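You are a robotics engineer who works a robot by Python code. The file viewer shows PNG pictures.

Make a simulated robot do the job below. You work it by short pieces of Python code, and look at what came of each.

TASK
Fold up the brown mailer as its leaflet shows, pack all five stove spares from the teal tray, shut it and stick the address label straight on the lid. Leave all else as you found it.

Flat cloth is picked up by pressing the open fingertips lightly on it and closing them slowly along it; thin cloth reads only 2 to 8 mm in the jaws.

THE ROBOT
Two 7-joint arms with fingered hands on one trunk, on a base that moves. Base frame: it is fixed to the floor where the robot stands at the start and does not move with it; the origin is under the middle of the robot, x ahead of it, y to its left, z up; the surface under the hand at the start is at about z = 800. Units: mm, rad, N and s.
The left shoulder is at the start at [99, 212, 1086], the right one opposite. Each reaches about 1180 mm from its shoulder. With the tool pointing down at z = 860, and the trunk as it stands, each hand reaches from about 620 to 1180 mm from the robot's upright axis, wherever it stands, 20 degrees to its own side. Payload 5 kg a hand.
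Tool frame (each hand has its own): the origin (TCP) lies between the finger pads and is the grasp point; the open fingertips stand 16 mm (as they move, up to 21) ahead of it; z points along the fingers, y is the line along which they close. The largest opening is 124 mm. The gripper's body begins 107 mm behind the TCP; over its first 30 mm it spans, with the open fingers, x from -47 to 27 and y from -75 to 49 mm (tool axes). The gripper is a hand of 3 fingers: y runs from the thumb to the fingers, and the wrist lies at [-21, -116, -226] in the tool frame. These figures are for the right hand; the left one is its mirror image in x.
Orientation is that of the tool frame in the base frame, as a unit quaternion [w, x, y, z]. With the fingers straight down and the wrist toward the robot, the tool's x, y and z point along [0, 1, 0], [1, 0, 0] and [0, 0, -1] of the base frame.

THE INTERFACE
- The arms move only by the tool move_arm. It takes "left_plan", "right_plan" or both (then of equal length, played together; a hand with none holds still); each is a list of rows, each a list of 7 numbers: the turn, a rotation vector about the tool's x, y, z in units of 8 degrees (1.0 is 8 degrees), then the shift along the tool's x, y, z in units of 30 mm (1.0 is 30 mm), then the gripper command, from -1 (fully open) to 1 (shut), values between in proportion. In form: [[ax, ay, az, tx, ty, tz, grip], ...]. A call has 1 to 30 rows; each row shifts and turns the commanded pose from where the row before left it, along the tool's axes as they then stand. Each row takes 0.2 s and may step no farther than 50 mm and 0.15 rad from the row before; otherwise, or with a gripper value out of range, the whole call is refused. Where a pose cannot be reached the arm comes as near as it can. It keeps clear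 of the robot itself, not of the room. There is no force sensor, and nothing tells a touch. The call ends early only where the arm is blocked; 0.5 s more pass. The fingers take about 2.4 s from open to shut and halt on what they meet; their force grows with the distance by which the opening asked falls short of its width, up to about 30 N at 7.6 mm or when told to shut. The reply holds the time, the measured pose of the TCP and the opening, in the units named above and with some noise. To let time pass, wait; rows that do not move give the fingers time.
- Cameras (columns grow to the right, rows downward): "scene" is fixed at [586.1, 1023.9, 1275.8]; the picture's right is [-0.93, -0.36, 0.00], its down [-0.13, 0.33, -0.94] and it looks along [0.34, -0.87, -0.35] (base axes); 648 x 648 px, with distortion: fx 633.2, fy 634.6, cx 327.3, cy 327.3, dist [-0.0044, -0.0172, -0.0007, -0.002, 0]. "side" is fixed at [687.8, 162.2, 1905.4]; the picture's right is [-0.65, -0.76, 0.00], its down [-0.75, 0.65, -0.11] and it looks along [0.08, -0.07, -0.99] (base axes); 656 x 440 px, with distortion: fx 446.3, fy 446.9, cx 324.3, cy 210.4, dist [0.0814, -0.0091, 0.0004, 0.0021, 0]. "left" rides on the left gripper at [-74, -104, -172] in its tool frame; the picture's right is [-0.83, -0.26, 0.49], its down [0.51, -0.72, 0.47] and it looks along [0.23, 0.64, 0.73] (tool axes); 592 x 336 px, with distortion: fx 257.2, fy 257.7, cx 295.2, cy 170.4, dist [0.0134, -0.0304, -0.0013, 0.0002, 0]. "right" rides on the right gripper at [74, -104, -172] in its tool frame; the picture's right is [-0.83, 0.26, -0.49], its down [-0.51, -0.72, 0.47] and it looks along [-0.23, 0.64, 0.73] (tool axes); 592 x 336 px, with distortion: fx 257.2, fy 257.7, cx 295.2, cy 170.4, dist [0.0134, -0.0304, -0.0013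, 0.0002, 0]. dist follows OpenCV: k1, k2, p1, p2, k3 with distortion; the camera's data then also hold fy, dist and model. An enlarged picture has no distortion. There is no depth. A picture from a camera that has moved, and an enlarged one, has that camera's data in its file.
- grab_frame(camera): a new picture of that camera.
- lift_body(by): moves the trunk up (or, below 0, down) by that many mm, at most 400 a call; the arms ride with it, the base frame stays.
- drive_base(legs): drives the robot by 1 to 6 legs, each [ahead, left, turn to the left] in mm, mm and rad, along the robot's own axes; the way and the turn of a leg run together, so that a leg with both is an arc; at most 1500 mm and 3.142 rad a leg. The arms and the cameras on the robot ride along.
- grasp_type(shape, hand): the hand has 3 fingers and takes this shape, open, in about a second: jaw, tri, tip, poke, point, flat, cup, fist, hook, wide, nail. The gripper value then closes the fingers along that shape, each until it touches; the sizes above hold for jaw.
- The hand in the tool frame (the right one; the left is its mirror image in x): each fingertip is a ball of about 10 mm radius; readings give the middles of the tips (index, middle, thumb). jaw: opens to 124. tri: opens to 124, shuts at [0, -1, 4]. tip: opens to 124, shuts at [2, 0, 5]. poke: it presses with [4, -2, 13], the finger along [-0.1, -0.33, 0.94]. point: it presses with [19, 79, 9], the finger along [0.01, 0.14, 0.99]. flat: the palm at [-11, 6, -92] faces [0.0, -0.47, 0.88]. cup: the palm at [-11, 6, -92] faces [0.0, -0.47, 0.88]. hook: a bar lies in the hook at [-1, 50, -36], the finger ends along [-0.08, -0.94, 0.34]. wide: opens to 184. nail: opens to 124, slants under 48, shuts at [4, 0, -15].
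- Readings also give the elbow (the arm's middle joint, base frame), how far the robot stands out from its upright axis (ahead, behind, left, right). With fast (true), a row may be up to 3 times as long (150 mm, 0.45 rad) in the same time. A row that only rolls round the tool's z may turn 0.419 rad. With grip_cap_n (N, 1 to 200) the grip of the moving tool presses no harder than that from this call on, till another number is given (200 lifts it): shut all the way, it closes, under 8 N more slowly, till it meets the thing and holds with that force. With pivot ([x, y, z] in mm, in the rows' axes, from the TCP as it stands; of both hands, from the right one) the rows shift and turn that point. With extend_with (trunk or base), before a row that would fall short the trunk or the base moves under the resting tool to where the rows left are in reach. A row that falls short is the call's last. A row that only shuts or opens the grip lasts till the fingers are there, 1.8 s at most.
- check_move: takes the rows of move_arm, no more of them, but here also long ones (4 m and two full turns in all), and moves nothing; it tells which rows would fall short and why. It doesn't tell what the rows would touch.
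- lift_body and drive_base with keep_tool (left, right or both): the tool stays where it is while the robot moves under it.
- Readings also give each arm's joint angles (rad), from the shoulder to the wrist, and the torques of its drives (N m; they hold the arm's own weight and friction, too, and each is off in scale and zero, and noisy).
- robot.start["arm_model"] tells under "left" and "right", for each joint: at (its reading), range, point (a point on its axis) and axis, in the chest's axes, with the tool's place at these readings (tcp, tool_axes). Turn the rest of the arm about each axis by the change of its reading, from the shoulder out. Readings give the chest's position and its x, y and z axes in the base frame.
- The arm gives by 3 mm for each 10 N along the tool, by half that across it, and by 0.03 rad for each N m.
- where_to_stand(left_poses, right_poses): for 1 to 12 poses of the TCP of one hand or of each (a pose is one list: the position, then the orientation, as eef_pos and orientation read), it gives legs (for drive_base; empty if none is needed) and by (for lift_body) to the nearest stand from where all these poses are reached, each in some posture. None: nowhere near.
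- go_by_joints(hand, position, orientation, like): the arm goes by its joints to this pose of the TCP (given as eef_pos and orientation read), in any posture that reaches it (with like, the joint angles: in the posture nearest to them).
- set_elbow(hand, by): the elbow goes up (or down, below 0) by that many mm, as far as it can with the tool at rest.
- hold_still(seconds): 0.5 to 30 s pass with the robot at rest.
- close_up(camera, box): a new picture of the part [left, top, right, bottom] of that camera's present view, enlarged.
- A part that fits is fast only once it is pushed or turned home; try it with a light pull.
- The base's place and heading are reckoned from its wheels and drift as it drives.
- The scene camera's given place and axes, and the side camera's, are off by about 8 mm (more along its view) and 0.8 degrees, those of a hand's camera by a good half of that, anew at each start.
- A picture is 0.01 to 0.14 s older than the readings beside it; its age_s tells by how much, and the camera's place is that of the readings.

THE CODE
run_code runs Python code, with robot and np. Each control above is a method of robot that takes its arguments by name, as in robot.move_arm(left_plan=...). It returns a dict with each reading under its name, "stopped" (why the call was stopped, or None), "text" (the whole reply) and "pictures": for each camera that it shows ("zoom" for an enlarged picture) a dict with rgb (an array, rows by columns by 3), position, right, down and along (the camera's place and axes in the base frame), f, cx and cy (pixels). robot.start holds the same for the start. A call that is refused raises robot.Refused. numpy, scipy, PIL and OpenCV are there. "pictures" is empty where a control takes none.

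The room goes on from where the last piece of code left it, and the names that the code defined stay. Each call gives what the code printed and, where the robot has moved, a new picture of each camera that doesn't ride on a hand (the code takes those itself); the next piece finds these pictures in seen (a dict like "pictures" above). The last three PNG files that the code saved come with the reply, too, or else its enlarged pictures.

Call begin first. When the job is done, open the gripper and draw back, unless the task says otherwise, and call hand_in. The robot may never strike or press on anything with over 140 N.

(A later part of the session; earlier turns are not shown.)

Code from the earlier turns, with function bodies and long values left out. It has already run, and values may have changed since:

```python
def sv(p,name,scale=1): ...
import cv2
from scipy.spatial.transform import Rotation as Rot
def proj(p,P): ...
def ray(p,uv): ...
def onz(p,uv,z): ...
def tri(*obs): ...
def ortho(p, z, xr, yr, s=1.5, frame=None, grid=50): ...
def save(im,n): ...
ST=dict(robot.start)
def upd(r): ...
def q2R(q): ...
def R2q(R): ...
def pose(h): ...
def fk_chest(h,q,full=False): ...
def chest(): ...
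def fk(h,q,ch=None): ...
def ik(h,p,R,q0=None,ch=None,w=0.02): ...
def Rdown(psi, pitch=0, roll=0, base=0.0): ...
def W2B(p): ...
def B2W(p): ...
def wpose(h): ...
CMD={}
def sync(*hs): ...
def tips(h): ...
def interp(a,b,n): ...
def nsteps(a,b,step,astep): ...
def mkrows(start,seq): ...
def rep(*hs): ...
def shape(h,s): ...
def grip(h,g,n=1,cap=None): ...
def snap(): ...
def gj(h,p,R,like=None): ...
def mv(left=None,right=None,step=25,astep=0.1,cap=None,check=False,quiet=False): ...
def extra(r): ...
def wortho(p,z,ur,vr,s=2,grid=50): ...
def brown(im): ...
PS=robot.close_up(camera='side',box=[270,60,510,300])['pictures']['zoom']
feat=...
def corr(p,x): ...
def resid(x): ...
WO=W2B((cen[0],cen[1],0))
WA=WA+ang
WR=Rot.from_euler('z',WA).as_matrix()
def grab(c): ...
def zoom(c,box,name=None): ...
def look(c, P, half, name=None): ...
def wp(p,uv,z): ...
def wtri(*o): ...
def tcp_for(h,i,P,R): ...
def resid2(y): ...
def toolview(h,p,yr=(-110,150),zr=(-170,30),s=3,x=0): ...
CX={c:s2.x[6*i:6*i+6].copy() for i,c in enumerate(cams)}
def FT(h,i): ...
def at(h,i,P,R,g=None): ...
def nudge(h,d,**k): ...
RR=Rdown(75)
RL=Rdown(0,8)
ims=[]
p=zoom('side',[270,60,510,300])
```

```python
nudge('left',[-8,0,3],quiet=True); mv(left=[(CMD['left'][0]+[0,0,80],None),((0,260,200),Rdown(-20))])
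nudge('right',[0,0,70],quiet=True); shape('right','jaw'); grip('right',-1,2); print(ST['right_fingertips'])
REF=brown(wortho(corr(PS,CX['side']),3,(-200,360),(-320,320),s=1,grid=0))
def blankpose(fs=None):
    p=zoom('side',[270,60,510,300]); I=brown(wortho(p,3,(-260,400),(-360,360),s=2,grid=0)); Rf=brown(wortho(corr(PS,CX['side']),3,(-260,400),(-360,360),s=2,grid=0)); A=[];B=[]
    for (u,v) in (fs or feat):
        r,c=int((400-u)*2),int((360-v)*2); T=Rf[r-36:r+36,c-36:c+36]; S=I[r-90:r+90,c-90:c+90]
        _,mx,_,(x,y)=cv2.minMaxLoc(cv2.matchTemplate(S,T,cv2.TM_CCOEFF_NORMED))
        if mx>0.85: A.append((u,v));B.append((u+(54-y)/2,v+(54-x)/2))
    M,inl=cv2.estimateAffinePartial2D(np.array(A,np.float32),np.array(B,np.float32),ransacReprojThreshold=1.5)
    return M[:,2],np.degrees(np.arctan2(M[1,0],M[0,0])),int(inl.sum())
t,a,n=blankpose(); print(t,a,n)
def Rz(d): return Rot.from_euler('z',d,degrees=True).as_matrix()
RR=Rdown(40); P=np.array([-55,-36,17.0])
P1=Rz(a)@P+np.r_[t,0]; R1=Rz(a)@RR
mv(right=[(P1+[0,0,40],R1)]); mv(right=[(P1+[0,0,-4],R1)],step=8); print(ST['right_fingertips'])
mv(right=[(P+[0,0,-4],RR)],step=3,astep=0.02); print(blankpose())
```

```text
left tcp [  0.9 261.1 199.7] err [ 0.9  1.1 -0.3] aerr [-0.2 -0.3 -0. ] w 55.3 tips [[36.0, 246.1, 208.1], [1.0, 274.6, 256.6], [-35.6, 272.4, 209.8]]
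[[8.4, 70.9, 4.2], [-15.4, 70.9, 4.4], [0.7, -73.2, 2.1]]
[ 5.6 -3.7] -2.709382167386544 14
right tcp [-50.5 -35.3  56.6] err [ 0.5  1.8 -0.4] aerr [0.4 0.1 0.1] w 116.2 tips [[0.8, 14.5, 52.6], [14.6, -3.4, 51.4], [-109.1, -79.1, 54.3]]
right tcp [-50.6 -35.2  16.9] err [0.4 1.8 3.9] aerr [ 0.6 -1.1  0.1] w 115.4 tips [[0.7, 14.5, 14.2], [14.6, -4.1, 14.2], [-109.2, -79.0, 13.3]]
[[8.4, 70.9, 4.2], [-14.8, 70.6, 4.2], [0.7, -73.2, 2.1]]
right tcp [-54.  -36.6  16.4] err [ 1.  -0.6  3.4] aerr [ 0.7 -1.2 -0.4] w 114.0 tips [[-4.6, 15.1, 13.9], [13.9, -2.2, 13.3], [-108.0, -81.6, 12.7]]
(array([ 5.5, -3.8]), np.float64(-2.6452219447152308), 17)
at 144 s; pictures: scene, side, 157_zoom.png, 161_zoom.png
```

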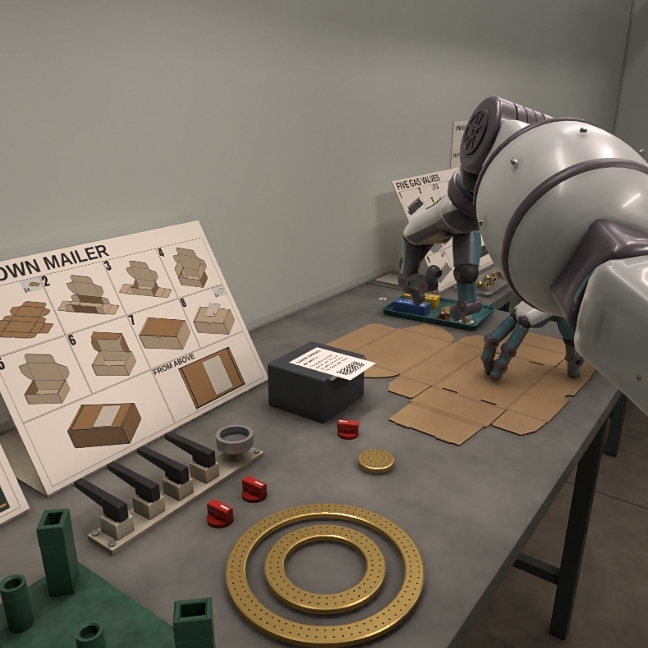

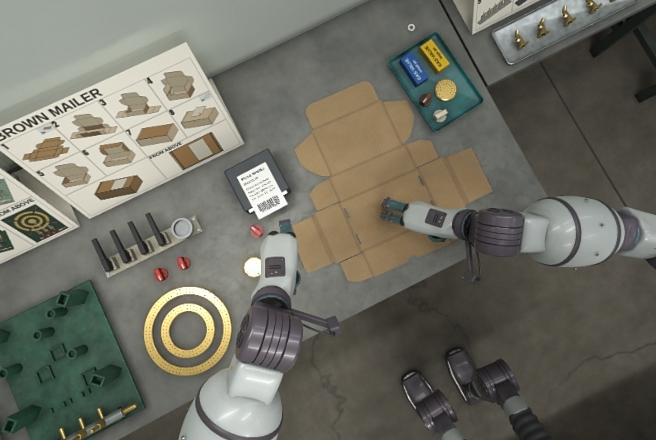

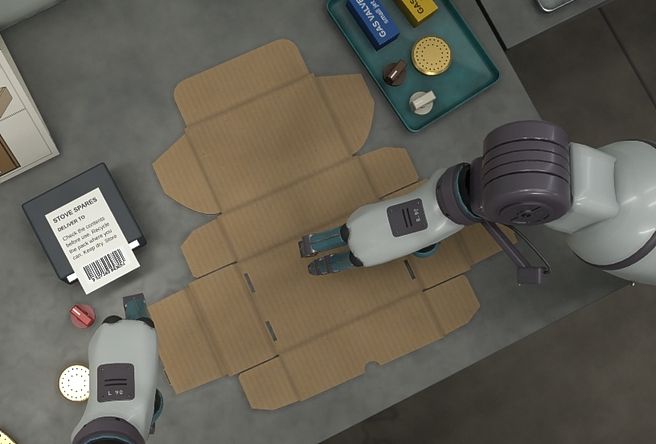

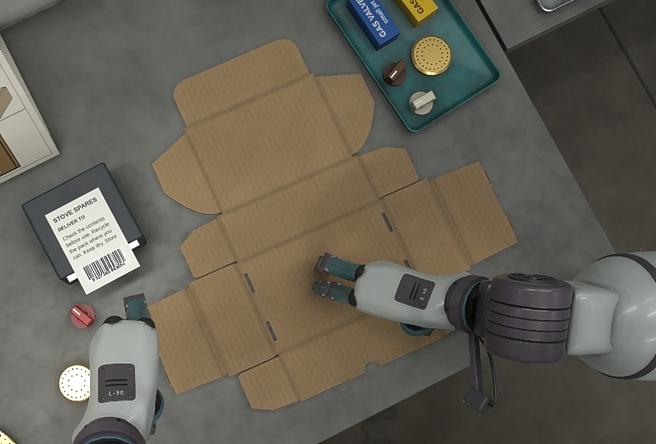

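```python
RFI=brown(wortho(corr(PS,CX['side']),3,(-260,400),(-360,360),s=2,grid=0))
W0=(WO.copy(),WA)
def reframe(t,a):
    global WO,WA,WR
    old={h:(W2B(CMD[h][0]),WR@CMD[h][1]) for h in CMD}
    WO=W2B((t[0],t[1],0)); WA=WA+np.radians(a); WR=Rot.from_euler('z',WA).as_matrix()
    for h in CMD: CMD[h]=(B2W(old[h][0]),WR.T@old[h][1])
def wortho(p,z,ur,vr,s=2,grid=50): return ortho(p,800+z,ur,vr,s=s,frame=((WO[0],WO[1]),WA),grid=grid)
def blankpose(fs=None,th=0.85):
    p=look('side',(40,0,0),300,'_z.jpg'); I=brown(wortho(p,3,(-260,400),(-360,360),s=2,grid=0)); A=[];B=[]
    for (u,v) in (fs or feat):
        r,c=int((400-u)*2),int((360-v)*2); T=RFI[r-36:r+36,c-36:c+36]; S=I[r-90:r+90,c-90:c+90]
        _,mx,_,(x,y)=cv2.minMaxLoc(cv2.matchTemplate(S,T,cv2.TM_CCOEFF_NORMED))
        if mx>th: A.append((u,v));B.append((u+(54-y)/2,v+(54-x)/2))
    M,inl=cv2.estimateAffinePartial2D(np.array(A,np.float32),np.array(B,np.float32),ransacReprojThreshold=1.5)
    an=np.arctan2(M[1,0],M[0,0]); k=inl.ravel()>0; A=np.array(A)[k];B=np.array(B)[k]; Rm=np.array([[np.cos(an),-np.sin(an)],[np.sin(an),np.cos(an)]])
    return (B-A@Rm.T).mean(0),np.degrees(an),int(inl.sum())
reframe((5.5,-3.8),-2.68); print(blankpose())
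nudge('right',[0,0,-2])
grip('left',0,1); grip('left',0.3,2); print(ST['left_fingertips'])
RL=Rdown(-10,-5)
mv(left=[at('left',0,(200,100,200),RL),at('left',0,(345,15,100),RL),at('left',0,(345,15,25),RL)],check=True)
mv(left=[at('left',0,(200,100,200),RL),at('left',0,(345,15,100),RL),at('left',0,(345,15,25),RL)])
print(ST['left_joint angles'],ST['left_elbow'])
for z in (14,11,9.5):
    mv(left=at('left',0,(345,15,z),RL),step=5); print(ST['left_fingertips'],ST['left_joint torques'])
look('scene',(330,15,15),55,'b.png'); look('left',(330,15,5),50,'c.png')
```

```text
(array([-0.1,  0.4]), np.float64(-0.06756851601496008), 20)
right tcp [-57.  -33.4  17.2] err [1.9 1.6 6.2] aerr [ 0.5 -0.8 -0.1] w 113.9 tips [[-10.4, 20.8, 14.1], [7.3, 4.5, 13.5], [-106.6, -77.8, 13.4]]
[[-3.0, 31.4, -15.0], [12.7, -4.2, -56.9], [-2.6, -32.2, -17.4]]
every row is in reach
left fingertips at the last pose, as now bent (base frame): [[1005.0, -138.0, 825.0], [985.0, -109.0, 870.0], [950.0, -108.0, 833.0]]
left tcp [313.6  23.2  12.4] err [ 0.1 -0.5 -0.4] aerr [-0.1 -0.2 -0.3] w 43.6 tips [[345.1, 14.4, 24.7], [316.5, 35.6, 69.4], [283.0, 26.1, 32.5]]
[1.822, 0.136, -1.166, 0.744, 0.927, -1.058, 0.349] [576.1, 238.8, 1053.3]
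left tcp [314.9  25.5   0.5] err [ 1.5  1.9 -1.3] aerr [-0.1  0.  -0.3] w 43.6 tips [[346.4, 16.7, 12.7], [318.0, 37.9, 57.5], [284.4, 28.4, 20.6]]
[[-3.0, 31.4, -15.0], [12.7, -4.2, -56.9], [-2.6, -32.2, -17.4]] [46.74, -1.75, 9.82, 7.53, -0.22, 1.14, 0.14]
left tcp [315.2  25.3  -2. ] err [ 1.8  1.7 -0.8] aerr [-0.1  0.  -0.3] w 43.6 tips [[346.7, 16.5, 10.2], [318.2, 37.7, 55.0], [284.7, 28.2, 18.1]]
[[-3.0, 31.4, -15.0], [12.7, -4.2, -56.9], [-2.6, -32.2, -17.4]] [45.37, -1.57, 9.63, 6.34, -0.13, 0.96, 0.08]
left tcp [315.   25.9  -2.2] err [1.5 2.3 0.5] aerr [-0.1 -0.2 -0.3] w 43.6 tips [[346.5, 17.2, 10.1], [317.9, 38.4, 54.8], [284.4, 28.9, 17.9]]
[[-3.0, 31.4, -15.0], [12.7, -4.2, -56.9], [-2.6, -32.2, -17.4]] [44.64, -2.58, 9.9, 6.33, -0.17, 1.19, -0.02]
at 157 s; pictures: scene, side, b.png, c.png
```

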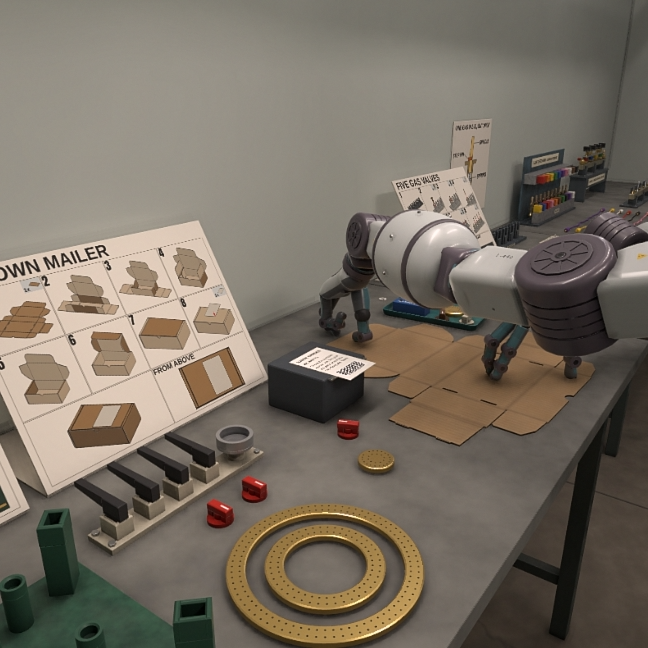

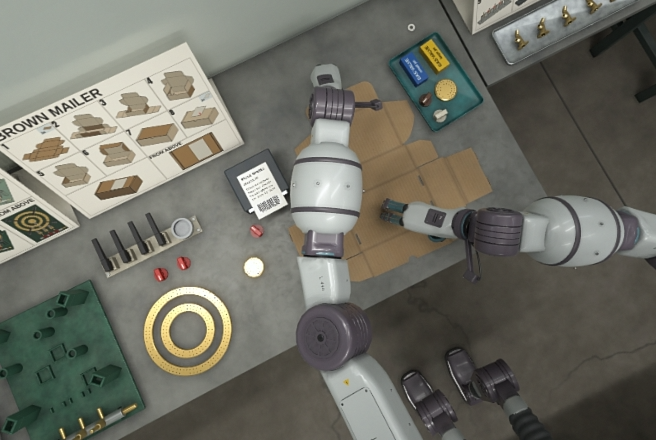

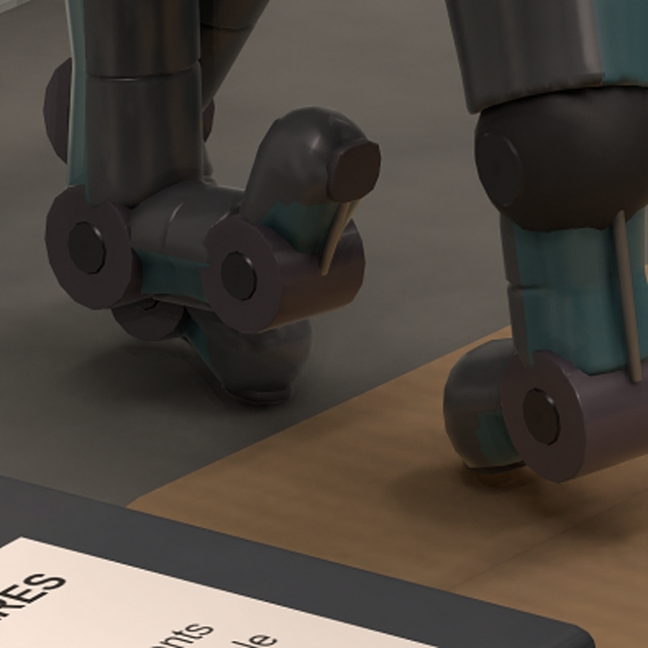

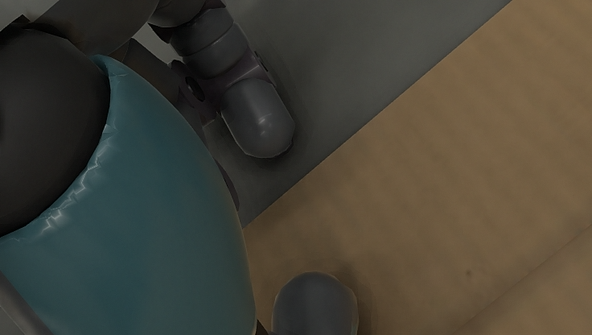

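```python
ims=[]
for d in([-12,0,-0.5],[-3,0,0],[-3,0,0],[-0.5,0,10]):
    nudge('left',d,step=3); print(ST['left_fingertips'][0],ST['left_joint torques'],ST['right_joint torques'])
    ims.append(cv2.resize(look('scene',(325,15,10),45)['rgb'],(500,500)))
save(np.vstack([np.hstack(ims[:2]),np.hstack(ims[2:])]),'a.png'); look('left',(325,15,5),50,'c.png')
```

```text
left tcp [302.6  24.8  -2.8] err [1.2 1.2 0.4] aerr [ 0.  -0.2 -0.2] w 43.8 tips [[335.0, 16.2, 9.2], [305.4, 37.2, 54.3], [272.0, 27.7, 17.2]]
[-2.7, 32.3, -14.7] [44.87, -2.92, 9.89, 4.88, 0.01, 0.71, -0.05] [23.33, 11.93, 9.06, 3.76, 0.72, 0.12, 0.15]
left tcp [300.2  26.   -1.3] err [1.8 2.4 1.9] aerr [-0.1 -0.3 -0.2] w 44.7 tips [[332.8, 17.5, 11.2], [302.9, 38.4, 55.7], [269.6, 28.9, 18.7]]
[-2.6, 32.5, -15.2] [42.03, -2.62, 9.86, 5.29, 0.06, 0.12, -0.05] [23.37, 10.94, 8.85, 4.34, 0.63, 0.31, 0.13]
left tcp [298.6  25.2  -0.1] err [3.2 1.5 3.1] aerr [-0.1 -0.5 -0.1] w 46.5 tips [[332.3, 15.6, 12.0], [301.1, 37.6, 57.0], [267.9, 28.0, 19.8]]
[-3.5, 33.8, -14.8] [39.16, -2.29, 9.38, 4.67, 0.21, -0.58, -0.19] [23.35, 11.99, 9.24, 4.41, 0.53, 0.33, 0.18]
left tcp [298.8  26.2   7.6] err [3.9 2.6 0.8] aerr [ 0.  -0.2  0.2] w 43.8 tips [[331.3, 17.4, 19.5], [301.5, 38.5, 64.7], [268.1, 28.8, 27.6]]
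[-3.1, 32.4, -14.7] [43.92, -4.18, 9.84, 6.83, 0.75, -0.2, -0.04] [24.74, 12.65, 9.49, 2.42, -0.27, 0.41, 0.24]
at 164 s; pictures: scene, side, a.png, c.png
```

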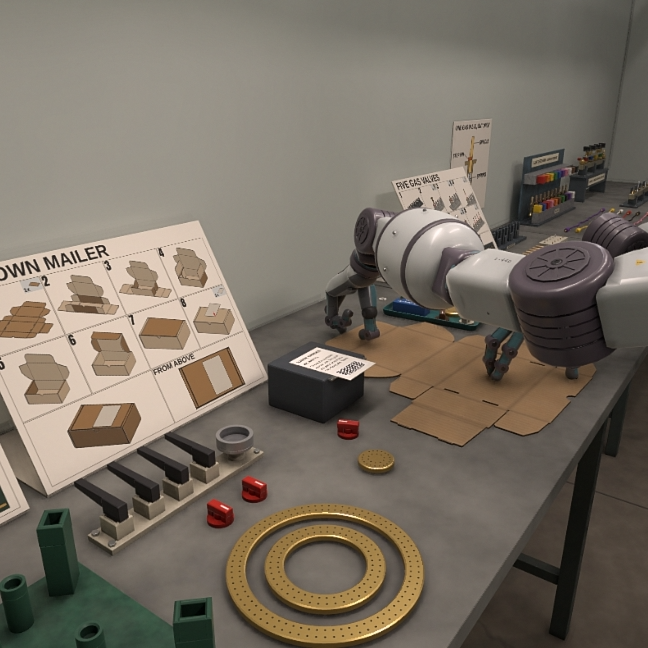

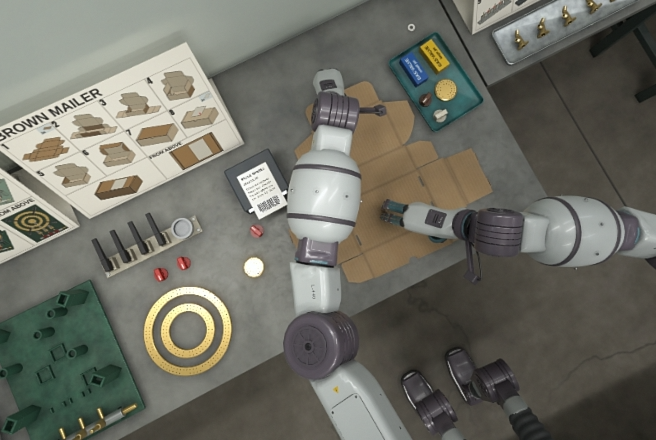

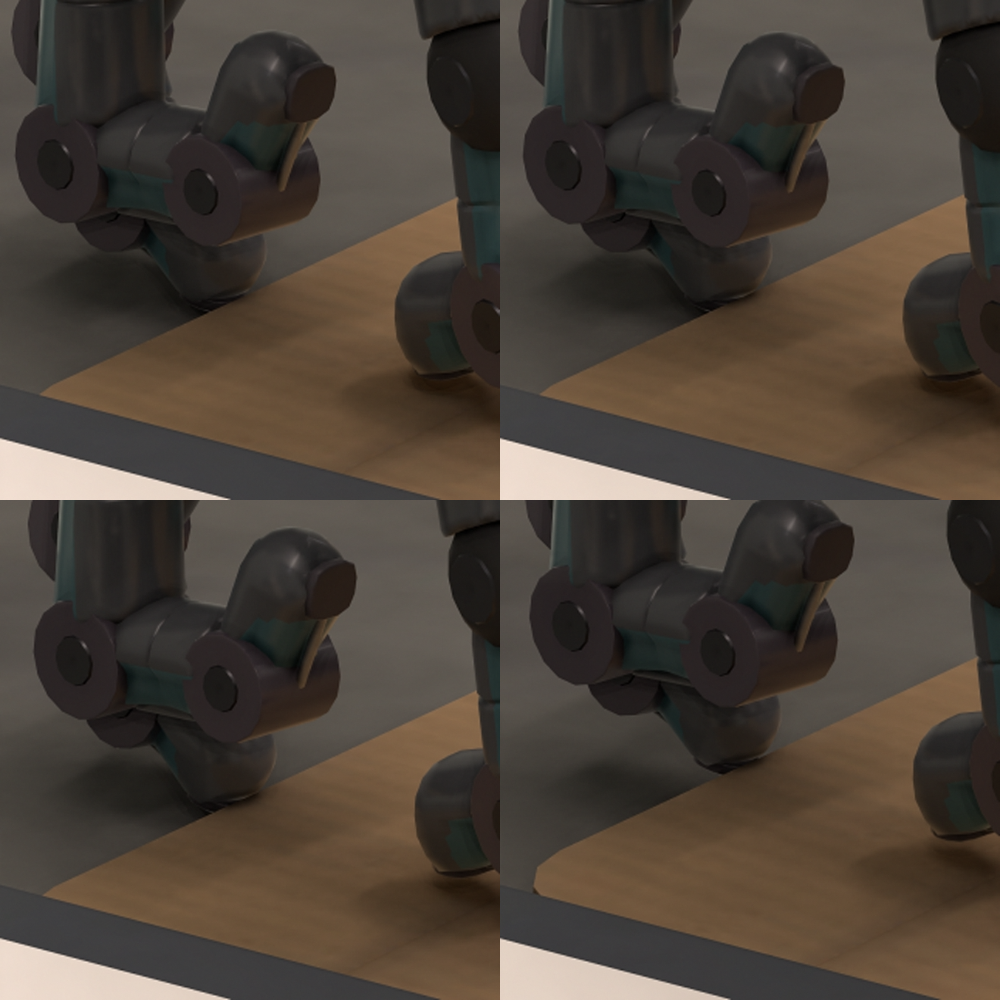

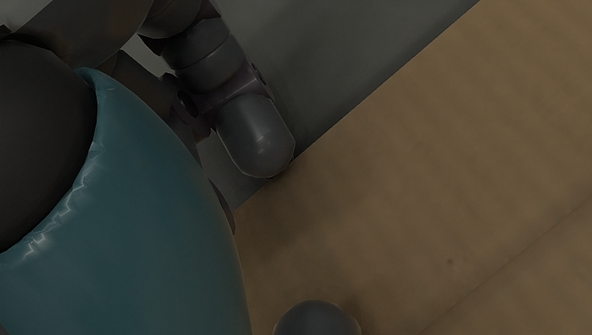

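```python
def rot_about(pose_,P,axis,deg):
    Q=Rot.from_rotvec(np.array(axis,float)*np.radians(deg)).as_matrix(); P=np.array(P,float)
    return (P+Q@(pose_[0]-P),Q@pose_[1])
def arc(h,P,axis,deg,n=None,**k):
    n=n or max(1,int(abs(deg)/3)); c=CMD[h]
    return mv(**{h:[rot_about(c,P,axis,deg*(i+1)/n) for i in range(n)]},**k)
ims=[]
nudge('left',[1,0,0],quiet=True)
for a in(6,10):
    arc('left',(67,0,1.5),(0,-1,0),a,n=5); print(ST['left_fingertips'][0],ST['left_joint torques'])
    ims.append(look('scene',(210,15,40),150)['rgb'])
save(np.hstack(ims),'a.png')
```

```text
left tcp [297.   26.5  31. ] err [2.9 2.9 0.3] aerr [ 0.2 -0.1 -0. ] w 42.7 tips [[327.1, 17.2, 45.6], [293.8, 38.7, 88.1], [264.5, 29.2, 47.8]]
[-3.7, 31.5, -14.1] [41.85, -1.56, 10.9, 6.07, 0.6, -0.34, -0.14]
left tcp [288.4  25.6  68.8] err [ 2.8  2.  -0.9] aerr [ 0.1 -0.2  0.1] w 44.1 tips [[314.4, 15.8, 89.8], [275.3, 37.8, 124.4], [253.5, 28.3, 79.6]]
[-4.3, 30.8, -15.7] [40.14, -1.97, 15.07, 6.01, 0.47, 0.5, -0.01]
at 170 s; pictures: scene, side, a.png
```

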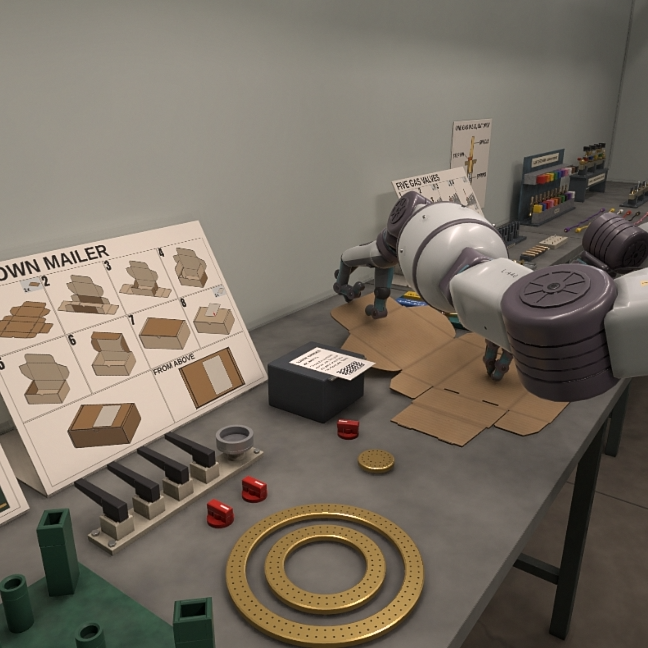

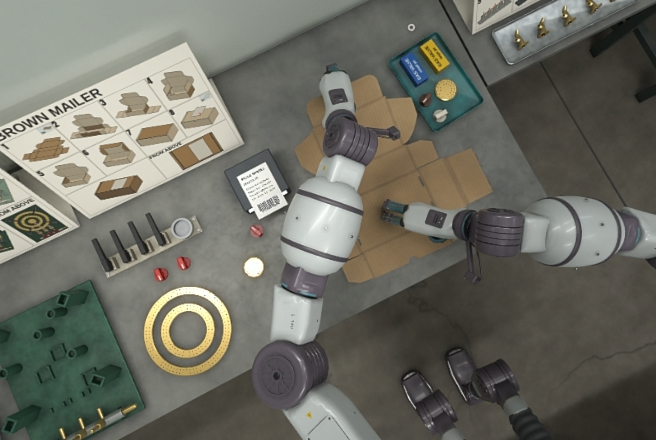

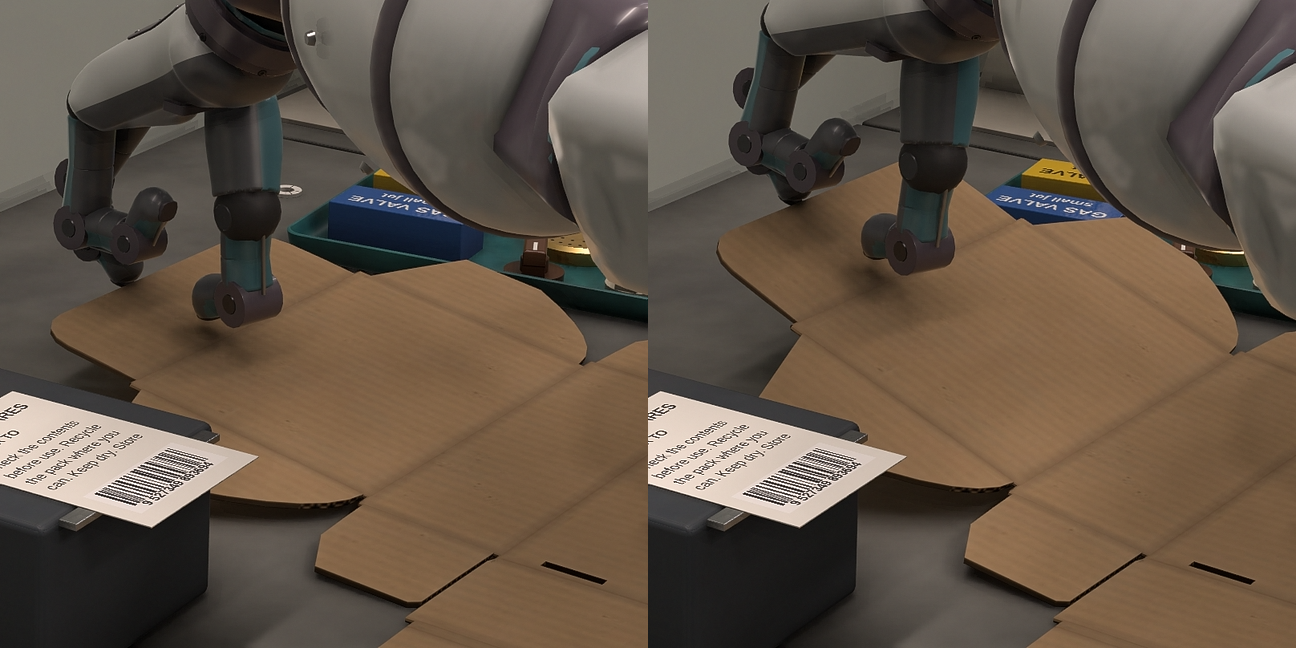

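```python
def arc2(h,P,axis,deg,dr,rotfrac=1.0,n=None,**k):
    n=n or max(1,int(abs(deg)/2.5)); c=CMD[h]; ax=np.array(axis,float); P=np.array(P,float); i0=k.pop('tip',0); f=FT(h,i0); T=c[0]+c[1]@f; d=T-P; d0=d-ax*(d@ax); w=[]
    for i in range(1,n+1):
        s=i/n; Q=Rot.from_rotvec(ax*np.radians(deg*s)).as_matrix(); Q2=Rot.from_rotvec(ax*np.radians(deg*s*rotfrac)).as_matrix()
        Ti=P+ax*(d@ax)+Q@d0*(1+dr*s/np.linalg.norm(d0)); Ri=Q2@c[1]; w.append((Ti-Ri@f,Ri))
    return mv(**{h:w},**k)
ims=[]
for a,dr in((12,-4),(12,-4)):
    arc2('left',(67,0,1.5),(0,-1,0),a,dr,0.6); print(ST['left_fingertips'][0],ST['left_joint torques'],ST['left_elbow'])
    ims.append(look('scene',(200,15,80),160)['rgb'])
save(np.hstack(ims),'a.png')
```

```text
left tcp [262.5  25.8 114.3] err [1.3 2.1 0.9] aerr [-0.2 -0.1  0.3] w 43.8 tips [[288.4, 17.1, 136.9], [242.6, 38.2, 167.8], [226.4, 28.4, 120.7]]
[-3.1, 32.7, -13.4] [36.81, -2.03, 14.13, 6.72, 0.39, 0.55, -0.15] [571.2, 378.2, 1032.1]
left tcp [229.3  24.4 150.4] err [0.8 0.8 0. ] aerr [ 0.  -0.2  0. ] w 43.5 tips [[249.5, 14.3, 176.4], [202.9, 36.7, 201.0], [192.8, 27.1, 152.2]]
[-4.6, 30.7, -14.9] [38.65, 0.39, 16.43, 4.94, -1.22, 1.19, 0.22] [565.7, 410.8, 1026.3]
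at 174 s; pictures: scene, side, a.png
```

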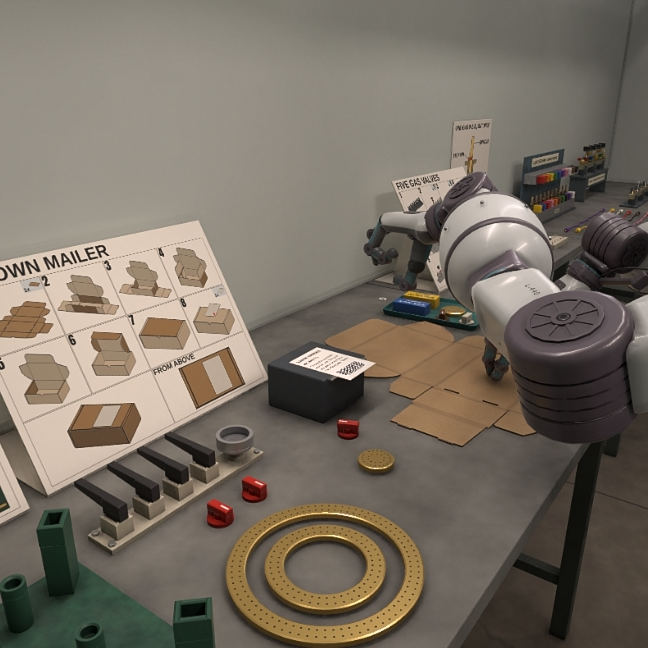

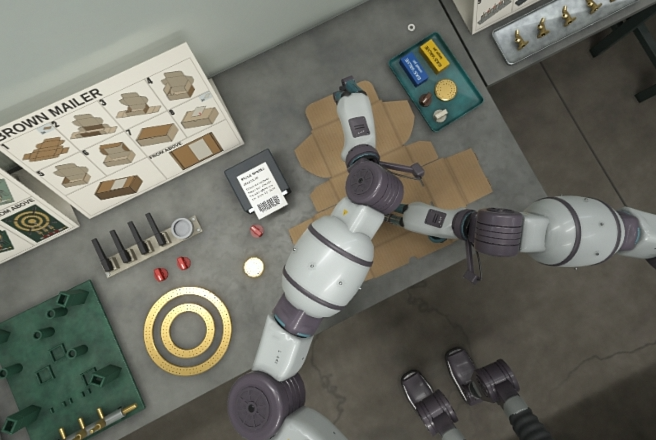

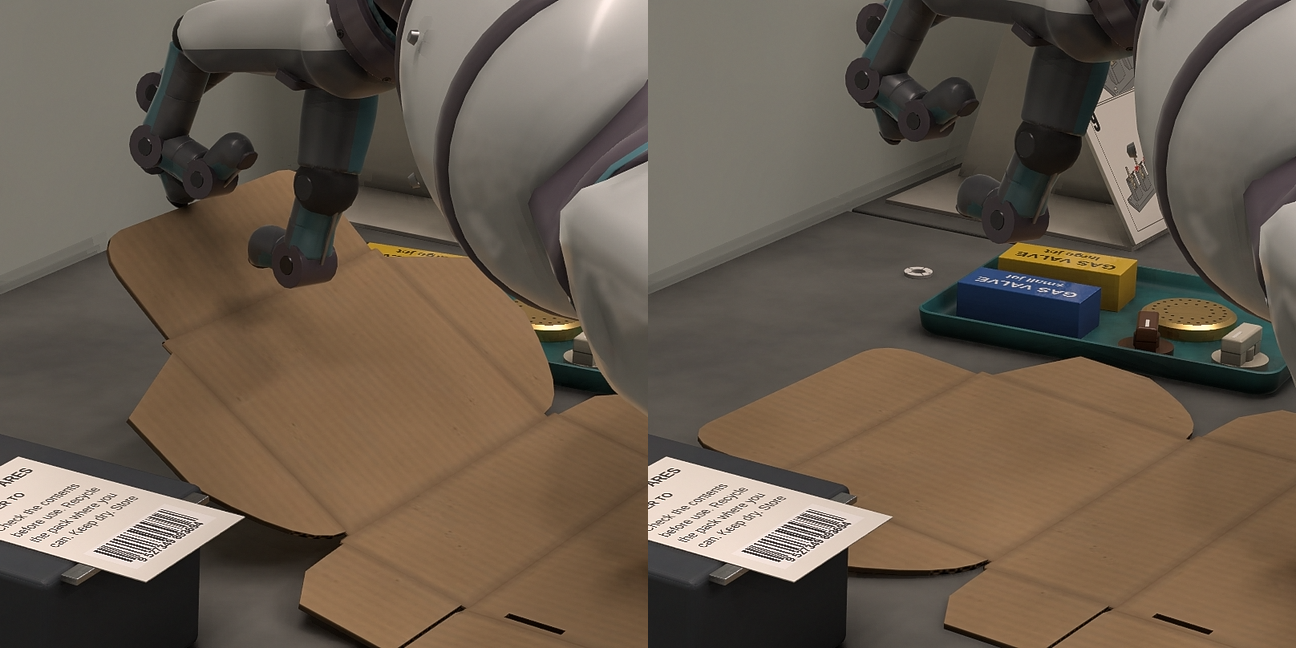

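```python
mv(left=[((100,200,230),Rdown(-10,10)),((0,280,220),Rdown(-20))])
nudge('right',[0,0,80],quiet=True); shape('right','wide'); grip('right',-1,2); print(ST['right_fingertips'])
RR=Rdown(80)
mv(right=((0,-10,60),RR))
print(blankpose())
look('scene',(0,-10,60),140,'a.png'); look('scene',(250,0,10),110,'b.png')
```

```text
left tcp [  2.  283.1 219.1] err [ 2.   3.1 -0.9] aerr [-0.  -0.5  0.2] w 43.4 tips [[29.2, 268.4, 234.2], [1.9, 296.4, 276.0], [-29.3, 291.5, 236.2]]
[[9.5, 101.3, -18.8], [-16.8, 100.8, -17.9], [0.0, -102.8, -19.5]]
right tcp [ 1.1 -8.9 60.5] err [1.1 1.1 0.5] aerr [ 0.2 -0.2 -0.1] w 183.8 tips [[9.3, 92.4, 79.8], [35.2, 87.4, 78.9], [-17.0, -110.2, 79.5]]
(array([-2.6,  0.7]), np.float64(0.16052823902035382), 12)
at 185 s; pictures: scene, side, a.png, b.png
```

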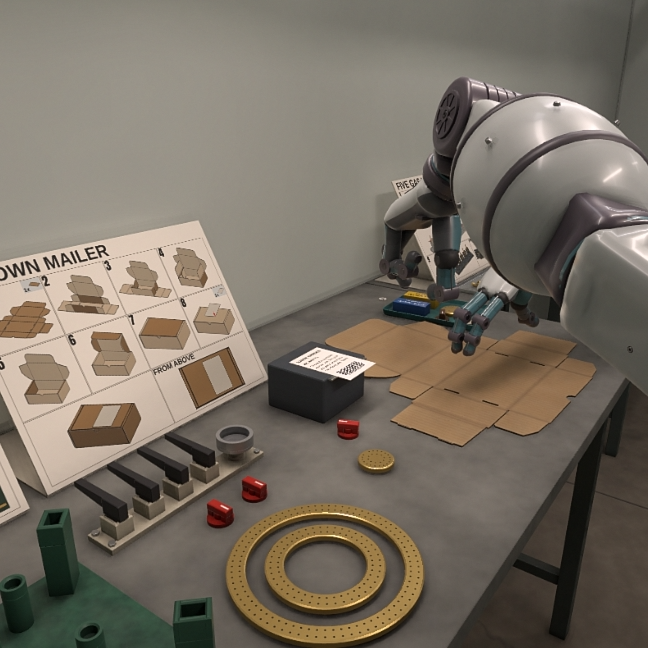

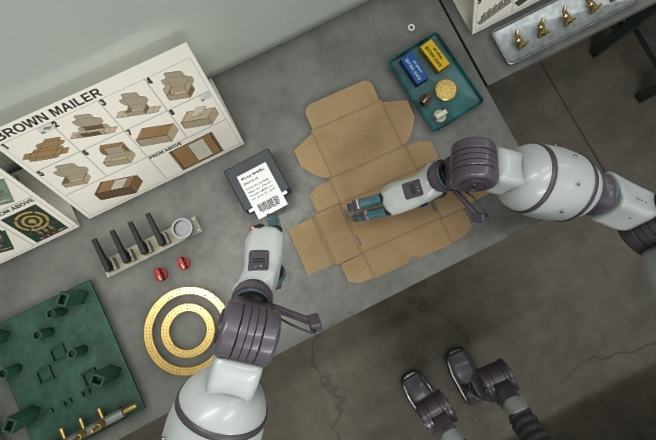

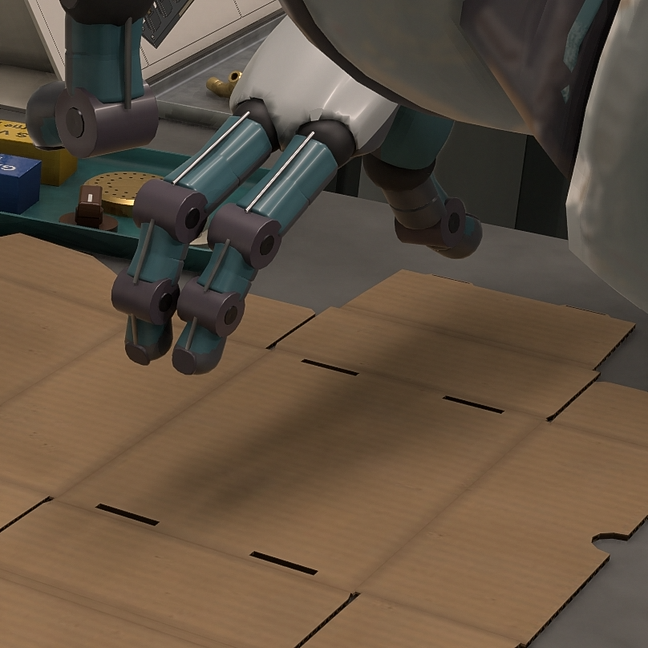

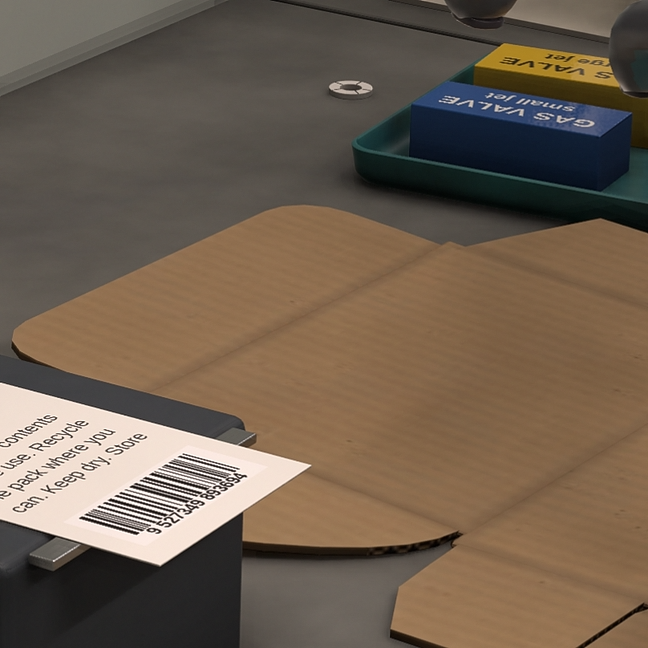

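```python
RR=Rdown(85)
mv(right=((12,-115,20),RR)); mv(right=((12,-115,-8.5),RR),step=6); print(ST['right_fingertips'])
c=CMD['right']; Q=Rz(2.5); tgt=(Q@c[0]+[-85,6,0],Q@c[1])
mv(right=tgt,step=8)
reframe((-87.6,6.7),2.6); print(blankpose())
```

```text
right tcp [  13.4 -113.6   19.5] err [ 1.4  1.4 -0.5] aerr [ 0.5 -0.1 -0.2] w 183.8 tips [[13.0, -12.0, 39.1], [39.2, -14.8, 38.2], [4.2, -216.1, 38.2]]
right tcp [  12.8 -113.9   -6.6] err [0.8 1.1 1.9] aerr [ 0.6 -0.3 -0.2] w 183.9 tips [[12.3, -12.4, 13.3], [37.6, -13.6, 13.4], [3.5, -216.5, 11.8]]
[[9.5, 101.3, -18.8], [-15.8, 102.3, -18.8], [0.0, -102.8, -19.5]]
right tcp [ -67.5 -105.9   -6.5] err [0.5 2.5 2. ] aerr [ 0.6 -0.3 -0.4] w 183.9 tips [[-71.9, -4.4, 13.4], [-48.1, -6.7, 14.3], [-72.8, -208.7, 11.9]]
(array([-6.2, -9.4]), np.float64(0.917796207772724), 2)
at 190 s; pictures: scene, side, 210_zoom.png
```

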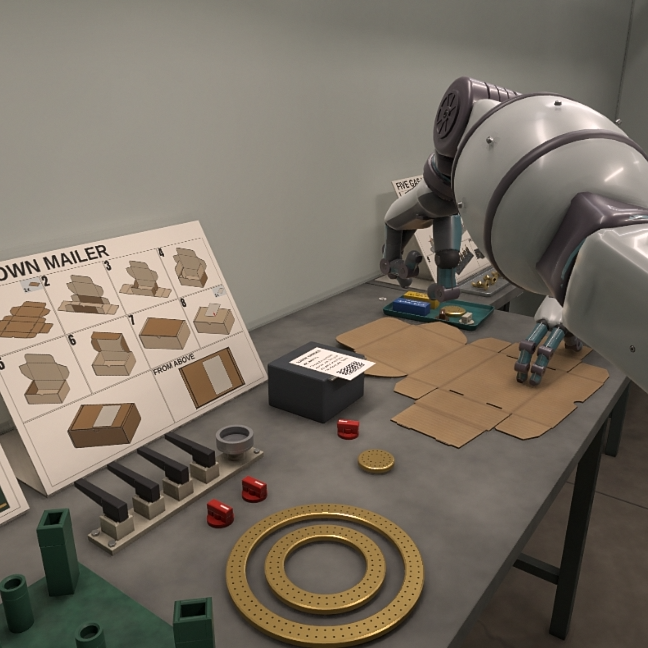

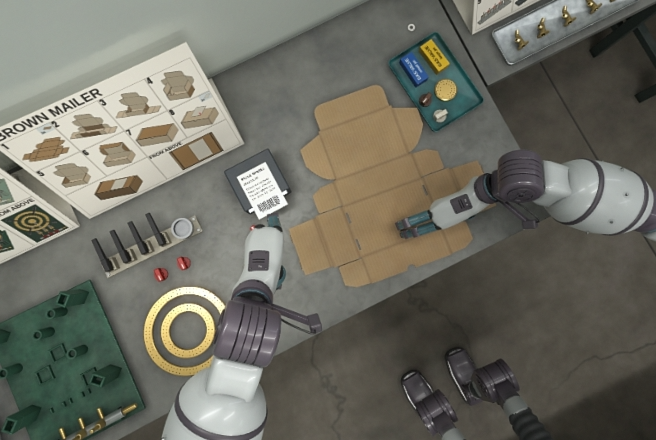

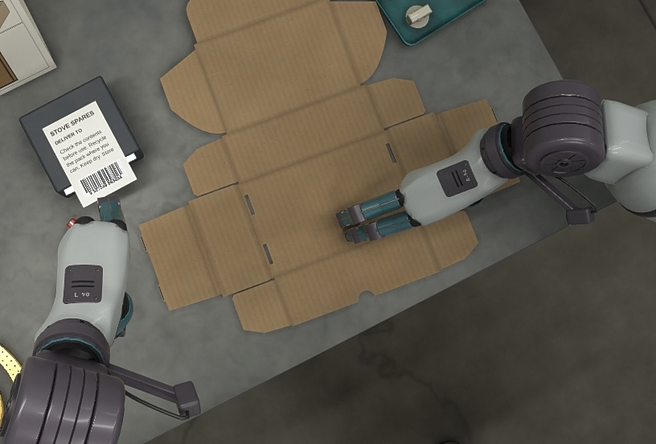

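```python
def coarse(ur=(-260,400),vr=(-360,360),rng=20):
    p=zoom('side',[250,40,540,340],'_z.jpg'); I=brown(wortho(p,3,(-400,500),(-480,480),s=1,grid=0)); I=(I>0.4).astype(np.float32)
    T0=(cv2.resize(RFI,None,fx=.5,fy=.5,interpolation=cv2.INTER_AREA)>0.4).astype(np.float32); T0[:,:90]=0;T0[:,-100:]=0; T0[:300,-185:]=0
    best=None
    for a in np.arange(-rng,rng+.1,1):
        M=cv2.getRotationMatrix2D((360,400),a,1); T=cv2.warpAffine(T0,M,(720,660))
        _,mx,_,(x,y)=cv2.minMaxLoc(cv2.matchTemplate(I,T,cv2.TM_CCORR))
        if best is None or mx>best[0]: best=(mx,a,500-(y+400),480-(x+360))
    return best[2:],best[1],p
t,a,p=coarse(); print(t,a); reframe(t,a); t,a,n=blankpose(); print(t,a,n); reframe(t,a)
print(WO,np.degrees(WA),W0[0],np.degrees(W0[1]))
save(wortho(p,3,(-260,400),(-360,360),s=1.3),'a.png'); rep('right')
```

```text
(69, -6) -7.0
[-0.5 -0.5] 0.4818929952052748 15
[654.8 -36.  800. ] -22.196319363171522 [667.5 -40.  800. ] -15.598212358376795
right tcp [ -40.9 -112.3   -6.5] err [0.3 2.5 2. ] aerr [ 0.6 -0.2 -0.4] w 183.9 tips [[-52.3, -11.4, 13.4], [-28.4, -12.1, 14.3], [-39.2, -215.3, 11.9]]
at 190 s; pictures: a.png
```

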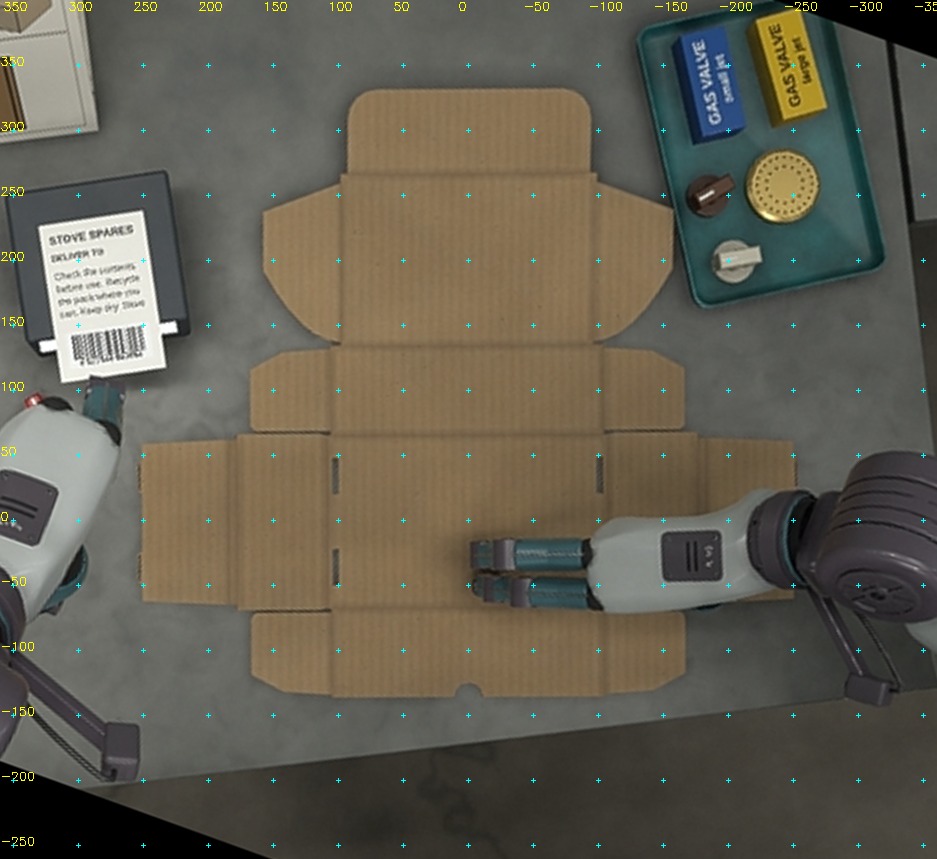

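```python
nudge('right',[0,0,80],quiet=True); mv(right=((-60,-200,130),Rdown(30)),quiet=True)
shape('right','flat'); shape('left','flat'); print(ST['right_fingertips'],ST['left_fingertips'])
RL=Rdown(-30,0);RR=Rdown(30,0)
mv(left=at('left',1,(30,85,60),RL),right=at('right',1,(30,-85,60),RR))
mv(left=at('left',1,(30,85,10.5),RL),right=at('right',1,(30,-85,10.5),RR),step=8); print(ST['right_fingertips'],ST['left_fingertips'])
look('scene',(30,0,30),130,'a.png')
def both_rigid(t,a,n=8,**k):
    w={}
    for h in('left','right'):
        c=CMD[h]; w[h]=[(Rz(a*i/n)@c[0]+np.r_[t,0]*i/n,Rz(a*i/n)@c[1]) for i in range(1,n+1)]
    mv(left=w['left'],right=w['right'],**k)
both_rigid((-25,8),6); reframe((-25,8),6); print(blankpose())
```

```text
[[14.1, 112.1, -22.8], [-14.9, 131.0, -23.9], [50.9, 68.9, -57.4]] [[-15.1, 114.1, -25.3], [14.9, 128.4, -21.3], [-60.0, 63.9, -57.5]]
left tcp [-86.9 137.1  37.8] err [ 1.8  0.8 -0.9] aerr [ 0.1 -0.2  0. ] w 0.1 tips [[7.8, 63.5, 68.4], [33.7, 84.4, 62.1], [-53.6, 58.0, 95.7]]
right tcp [ -91.9 -136.8   35.1] err [-1.   0.8 -1. ] aerr [ 0.2 -0.1  0.1] w 0.3 tips [[-0.6, -66.9, 60.8], [28.9, -84.1, 59.4], [-57.8, -58.4, 92.8]]
left tcp [-88.9 140.3 -13.5] err [ 1.8  2.6 -0.2] aerr [ 0.1 -0.3  0. ] w 0.1 tips [[5.7, 66.7, 17.2], [31.7, 87.5, 10.9], [-55.7, 61.1, 44.3]]
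right tcp [ -91.1 -137.5  -14.6] err [-0.2  0.1 -1.2] aerr [ 0.4 -0.4  0.2] w 0.3 tips [[-0.3, -65.3, 12.9], [31.6, -84.6, 11.5], [-57.6, -59.2, 43.5]]
[[16.8, 115.1, -26.5], [-16.0, 132.9, -25.0], [50.9, 68.9, -57.4]] [[-16.3, 118.9, -30.3], [14.7, 130.9, -23.8], [-51.7, 68.6, -57.8]]
left tcp [-127.7  137.4  -13.2] err [1.9 1.9 0.1] aerr [-0.1 -0.6 -0. ] w 0.1 tips [[-26.0, 74.2, 18.2], [0.0, 97.0, 14.0], [-86.7, 62.4, 45.1]]
right tcp [-101.1 -138.8  -14.5] err [-0.1 -0.4 -1.1] aerr [ 0.3 -0.3 -0.1] w 0.3 tips [[-16.4, -57.7, 12.4], [15.8, -73.9, 11.4], [-75.5, -57.4, 43.4]]
(array([19.3, -9.2]), np.float64(-5.654063314418039), 4)
at 203 s; pictures: scene, side, a.png
```

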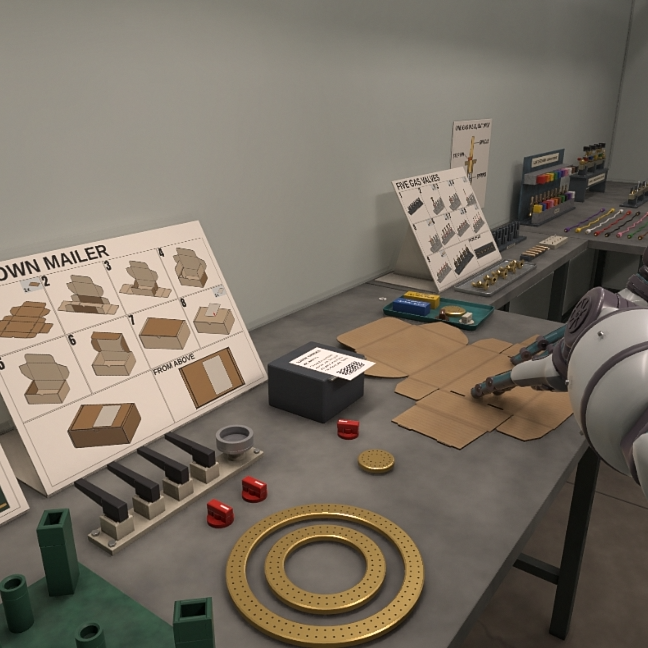

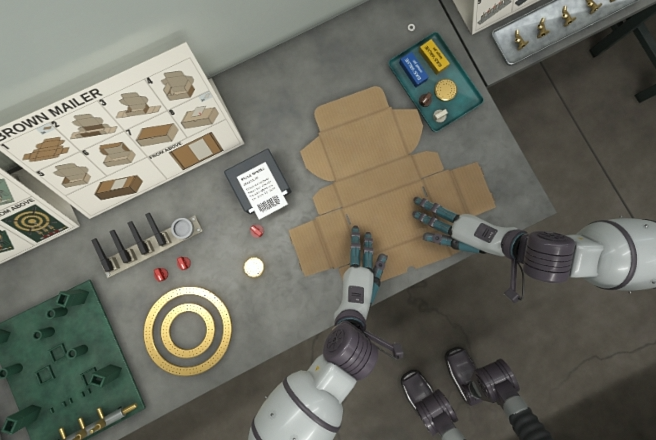

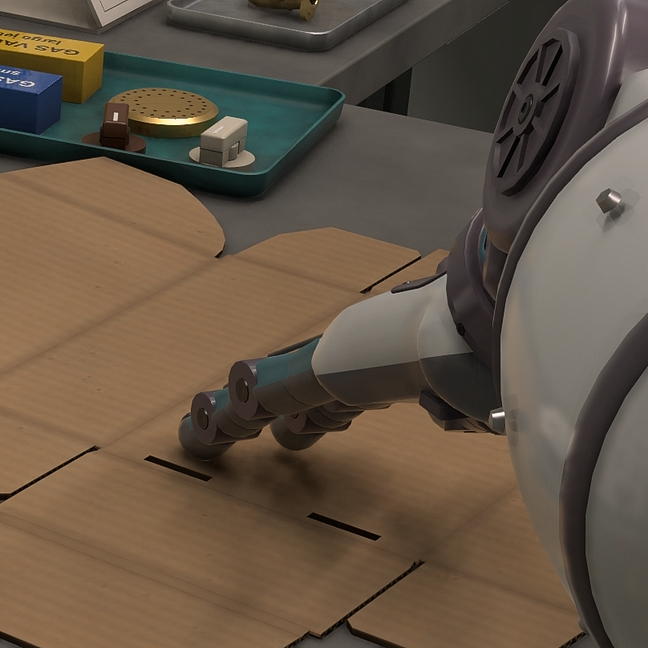

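```python
reframe((19.3,-9.2),-5.65); t,a,n=blankpose(); print(t,a,n); reframe(t,a)
print(ST['left_joint torques'],ST['right_joint torques'])
mv(left=(CMD['left'][0]+[0,0,-6],None),right=(CMD['right'][0]+[0,0,-6],None),step=3); print(ST['right_fingertips'],ST['left_fingertips'])
print(ST['left_joint torques'],ST['right_joint torques'])
both_rigid((-10,4),3); t,a,p=coarse(); print(t,a)
```

```text
[1.3 1. ] -0.424092084825572 11
[21.39, 10.54, 14.36, 5.33, -0.53, 1.22, 0.05] [23.5, 16.63, 14.27, 6.96, -0.24, 1.71, 0.23]
left tcp [-123.   134.8  -15.8] err [3.2 1.3 3.5] aerr [-0.3 -1.6 -0. ] w 0.1 tips [[-21.8, 71.8, 17.7], [2.0, 95.4, 10.9], [-82.9, 60.1, 43.6]]
right tcp [ -97.  -138.1  -17.5] err [0.3 2.2 1.9] aerr [ 0.7 -0.8  0. ] w 0.3 tips [[-11.3, -56.9, 11.8], [18.3, -72.0, 11.0], [-72.1, -57.2, 41.3]]
[[15.2, 117.6, -27.1], [-14.4, 132.7, -26.0], [50.9, 68.9, -57.4]] [[-16.3, 118.9, -30.3], [14.8, 130.9, -22.9], [-51.7, 68.6, -57.8]]
[17.34, 11.44, 12.0, 4.21, -0.2, 0.44, 0.16] [20.84, 17.16, 12.85, 6.56, -0.13, 1.91, 0.14]
left tcp [-141.2  131.8  -16.9] err [1.8 1.1 2.4] aerr [ 0.  -1.3 -0.1] w 0.1 tips [[-36.8, 73.8, 15.8], [-13.7, 98.0, 11.4], [-97.1, 58.8, 41.9]]
right tcp [ -98.6 -140.5  -16.5] err [1.2 0.7 2.9] aerr [ 0.7 -1.1 -0.5] w 0.3 tips [[-17.8, -55.9, 14.0], [12.8, -71.2, 12.1], [-77.6, -58.4, 42.3]]
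(-1, 0) 0.0
at 206 s; pictures: scene, side, 224_zoom.png, 227_zoom.png
```

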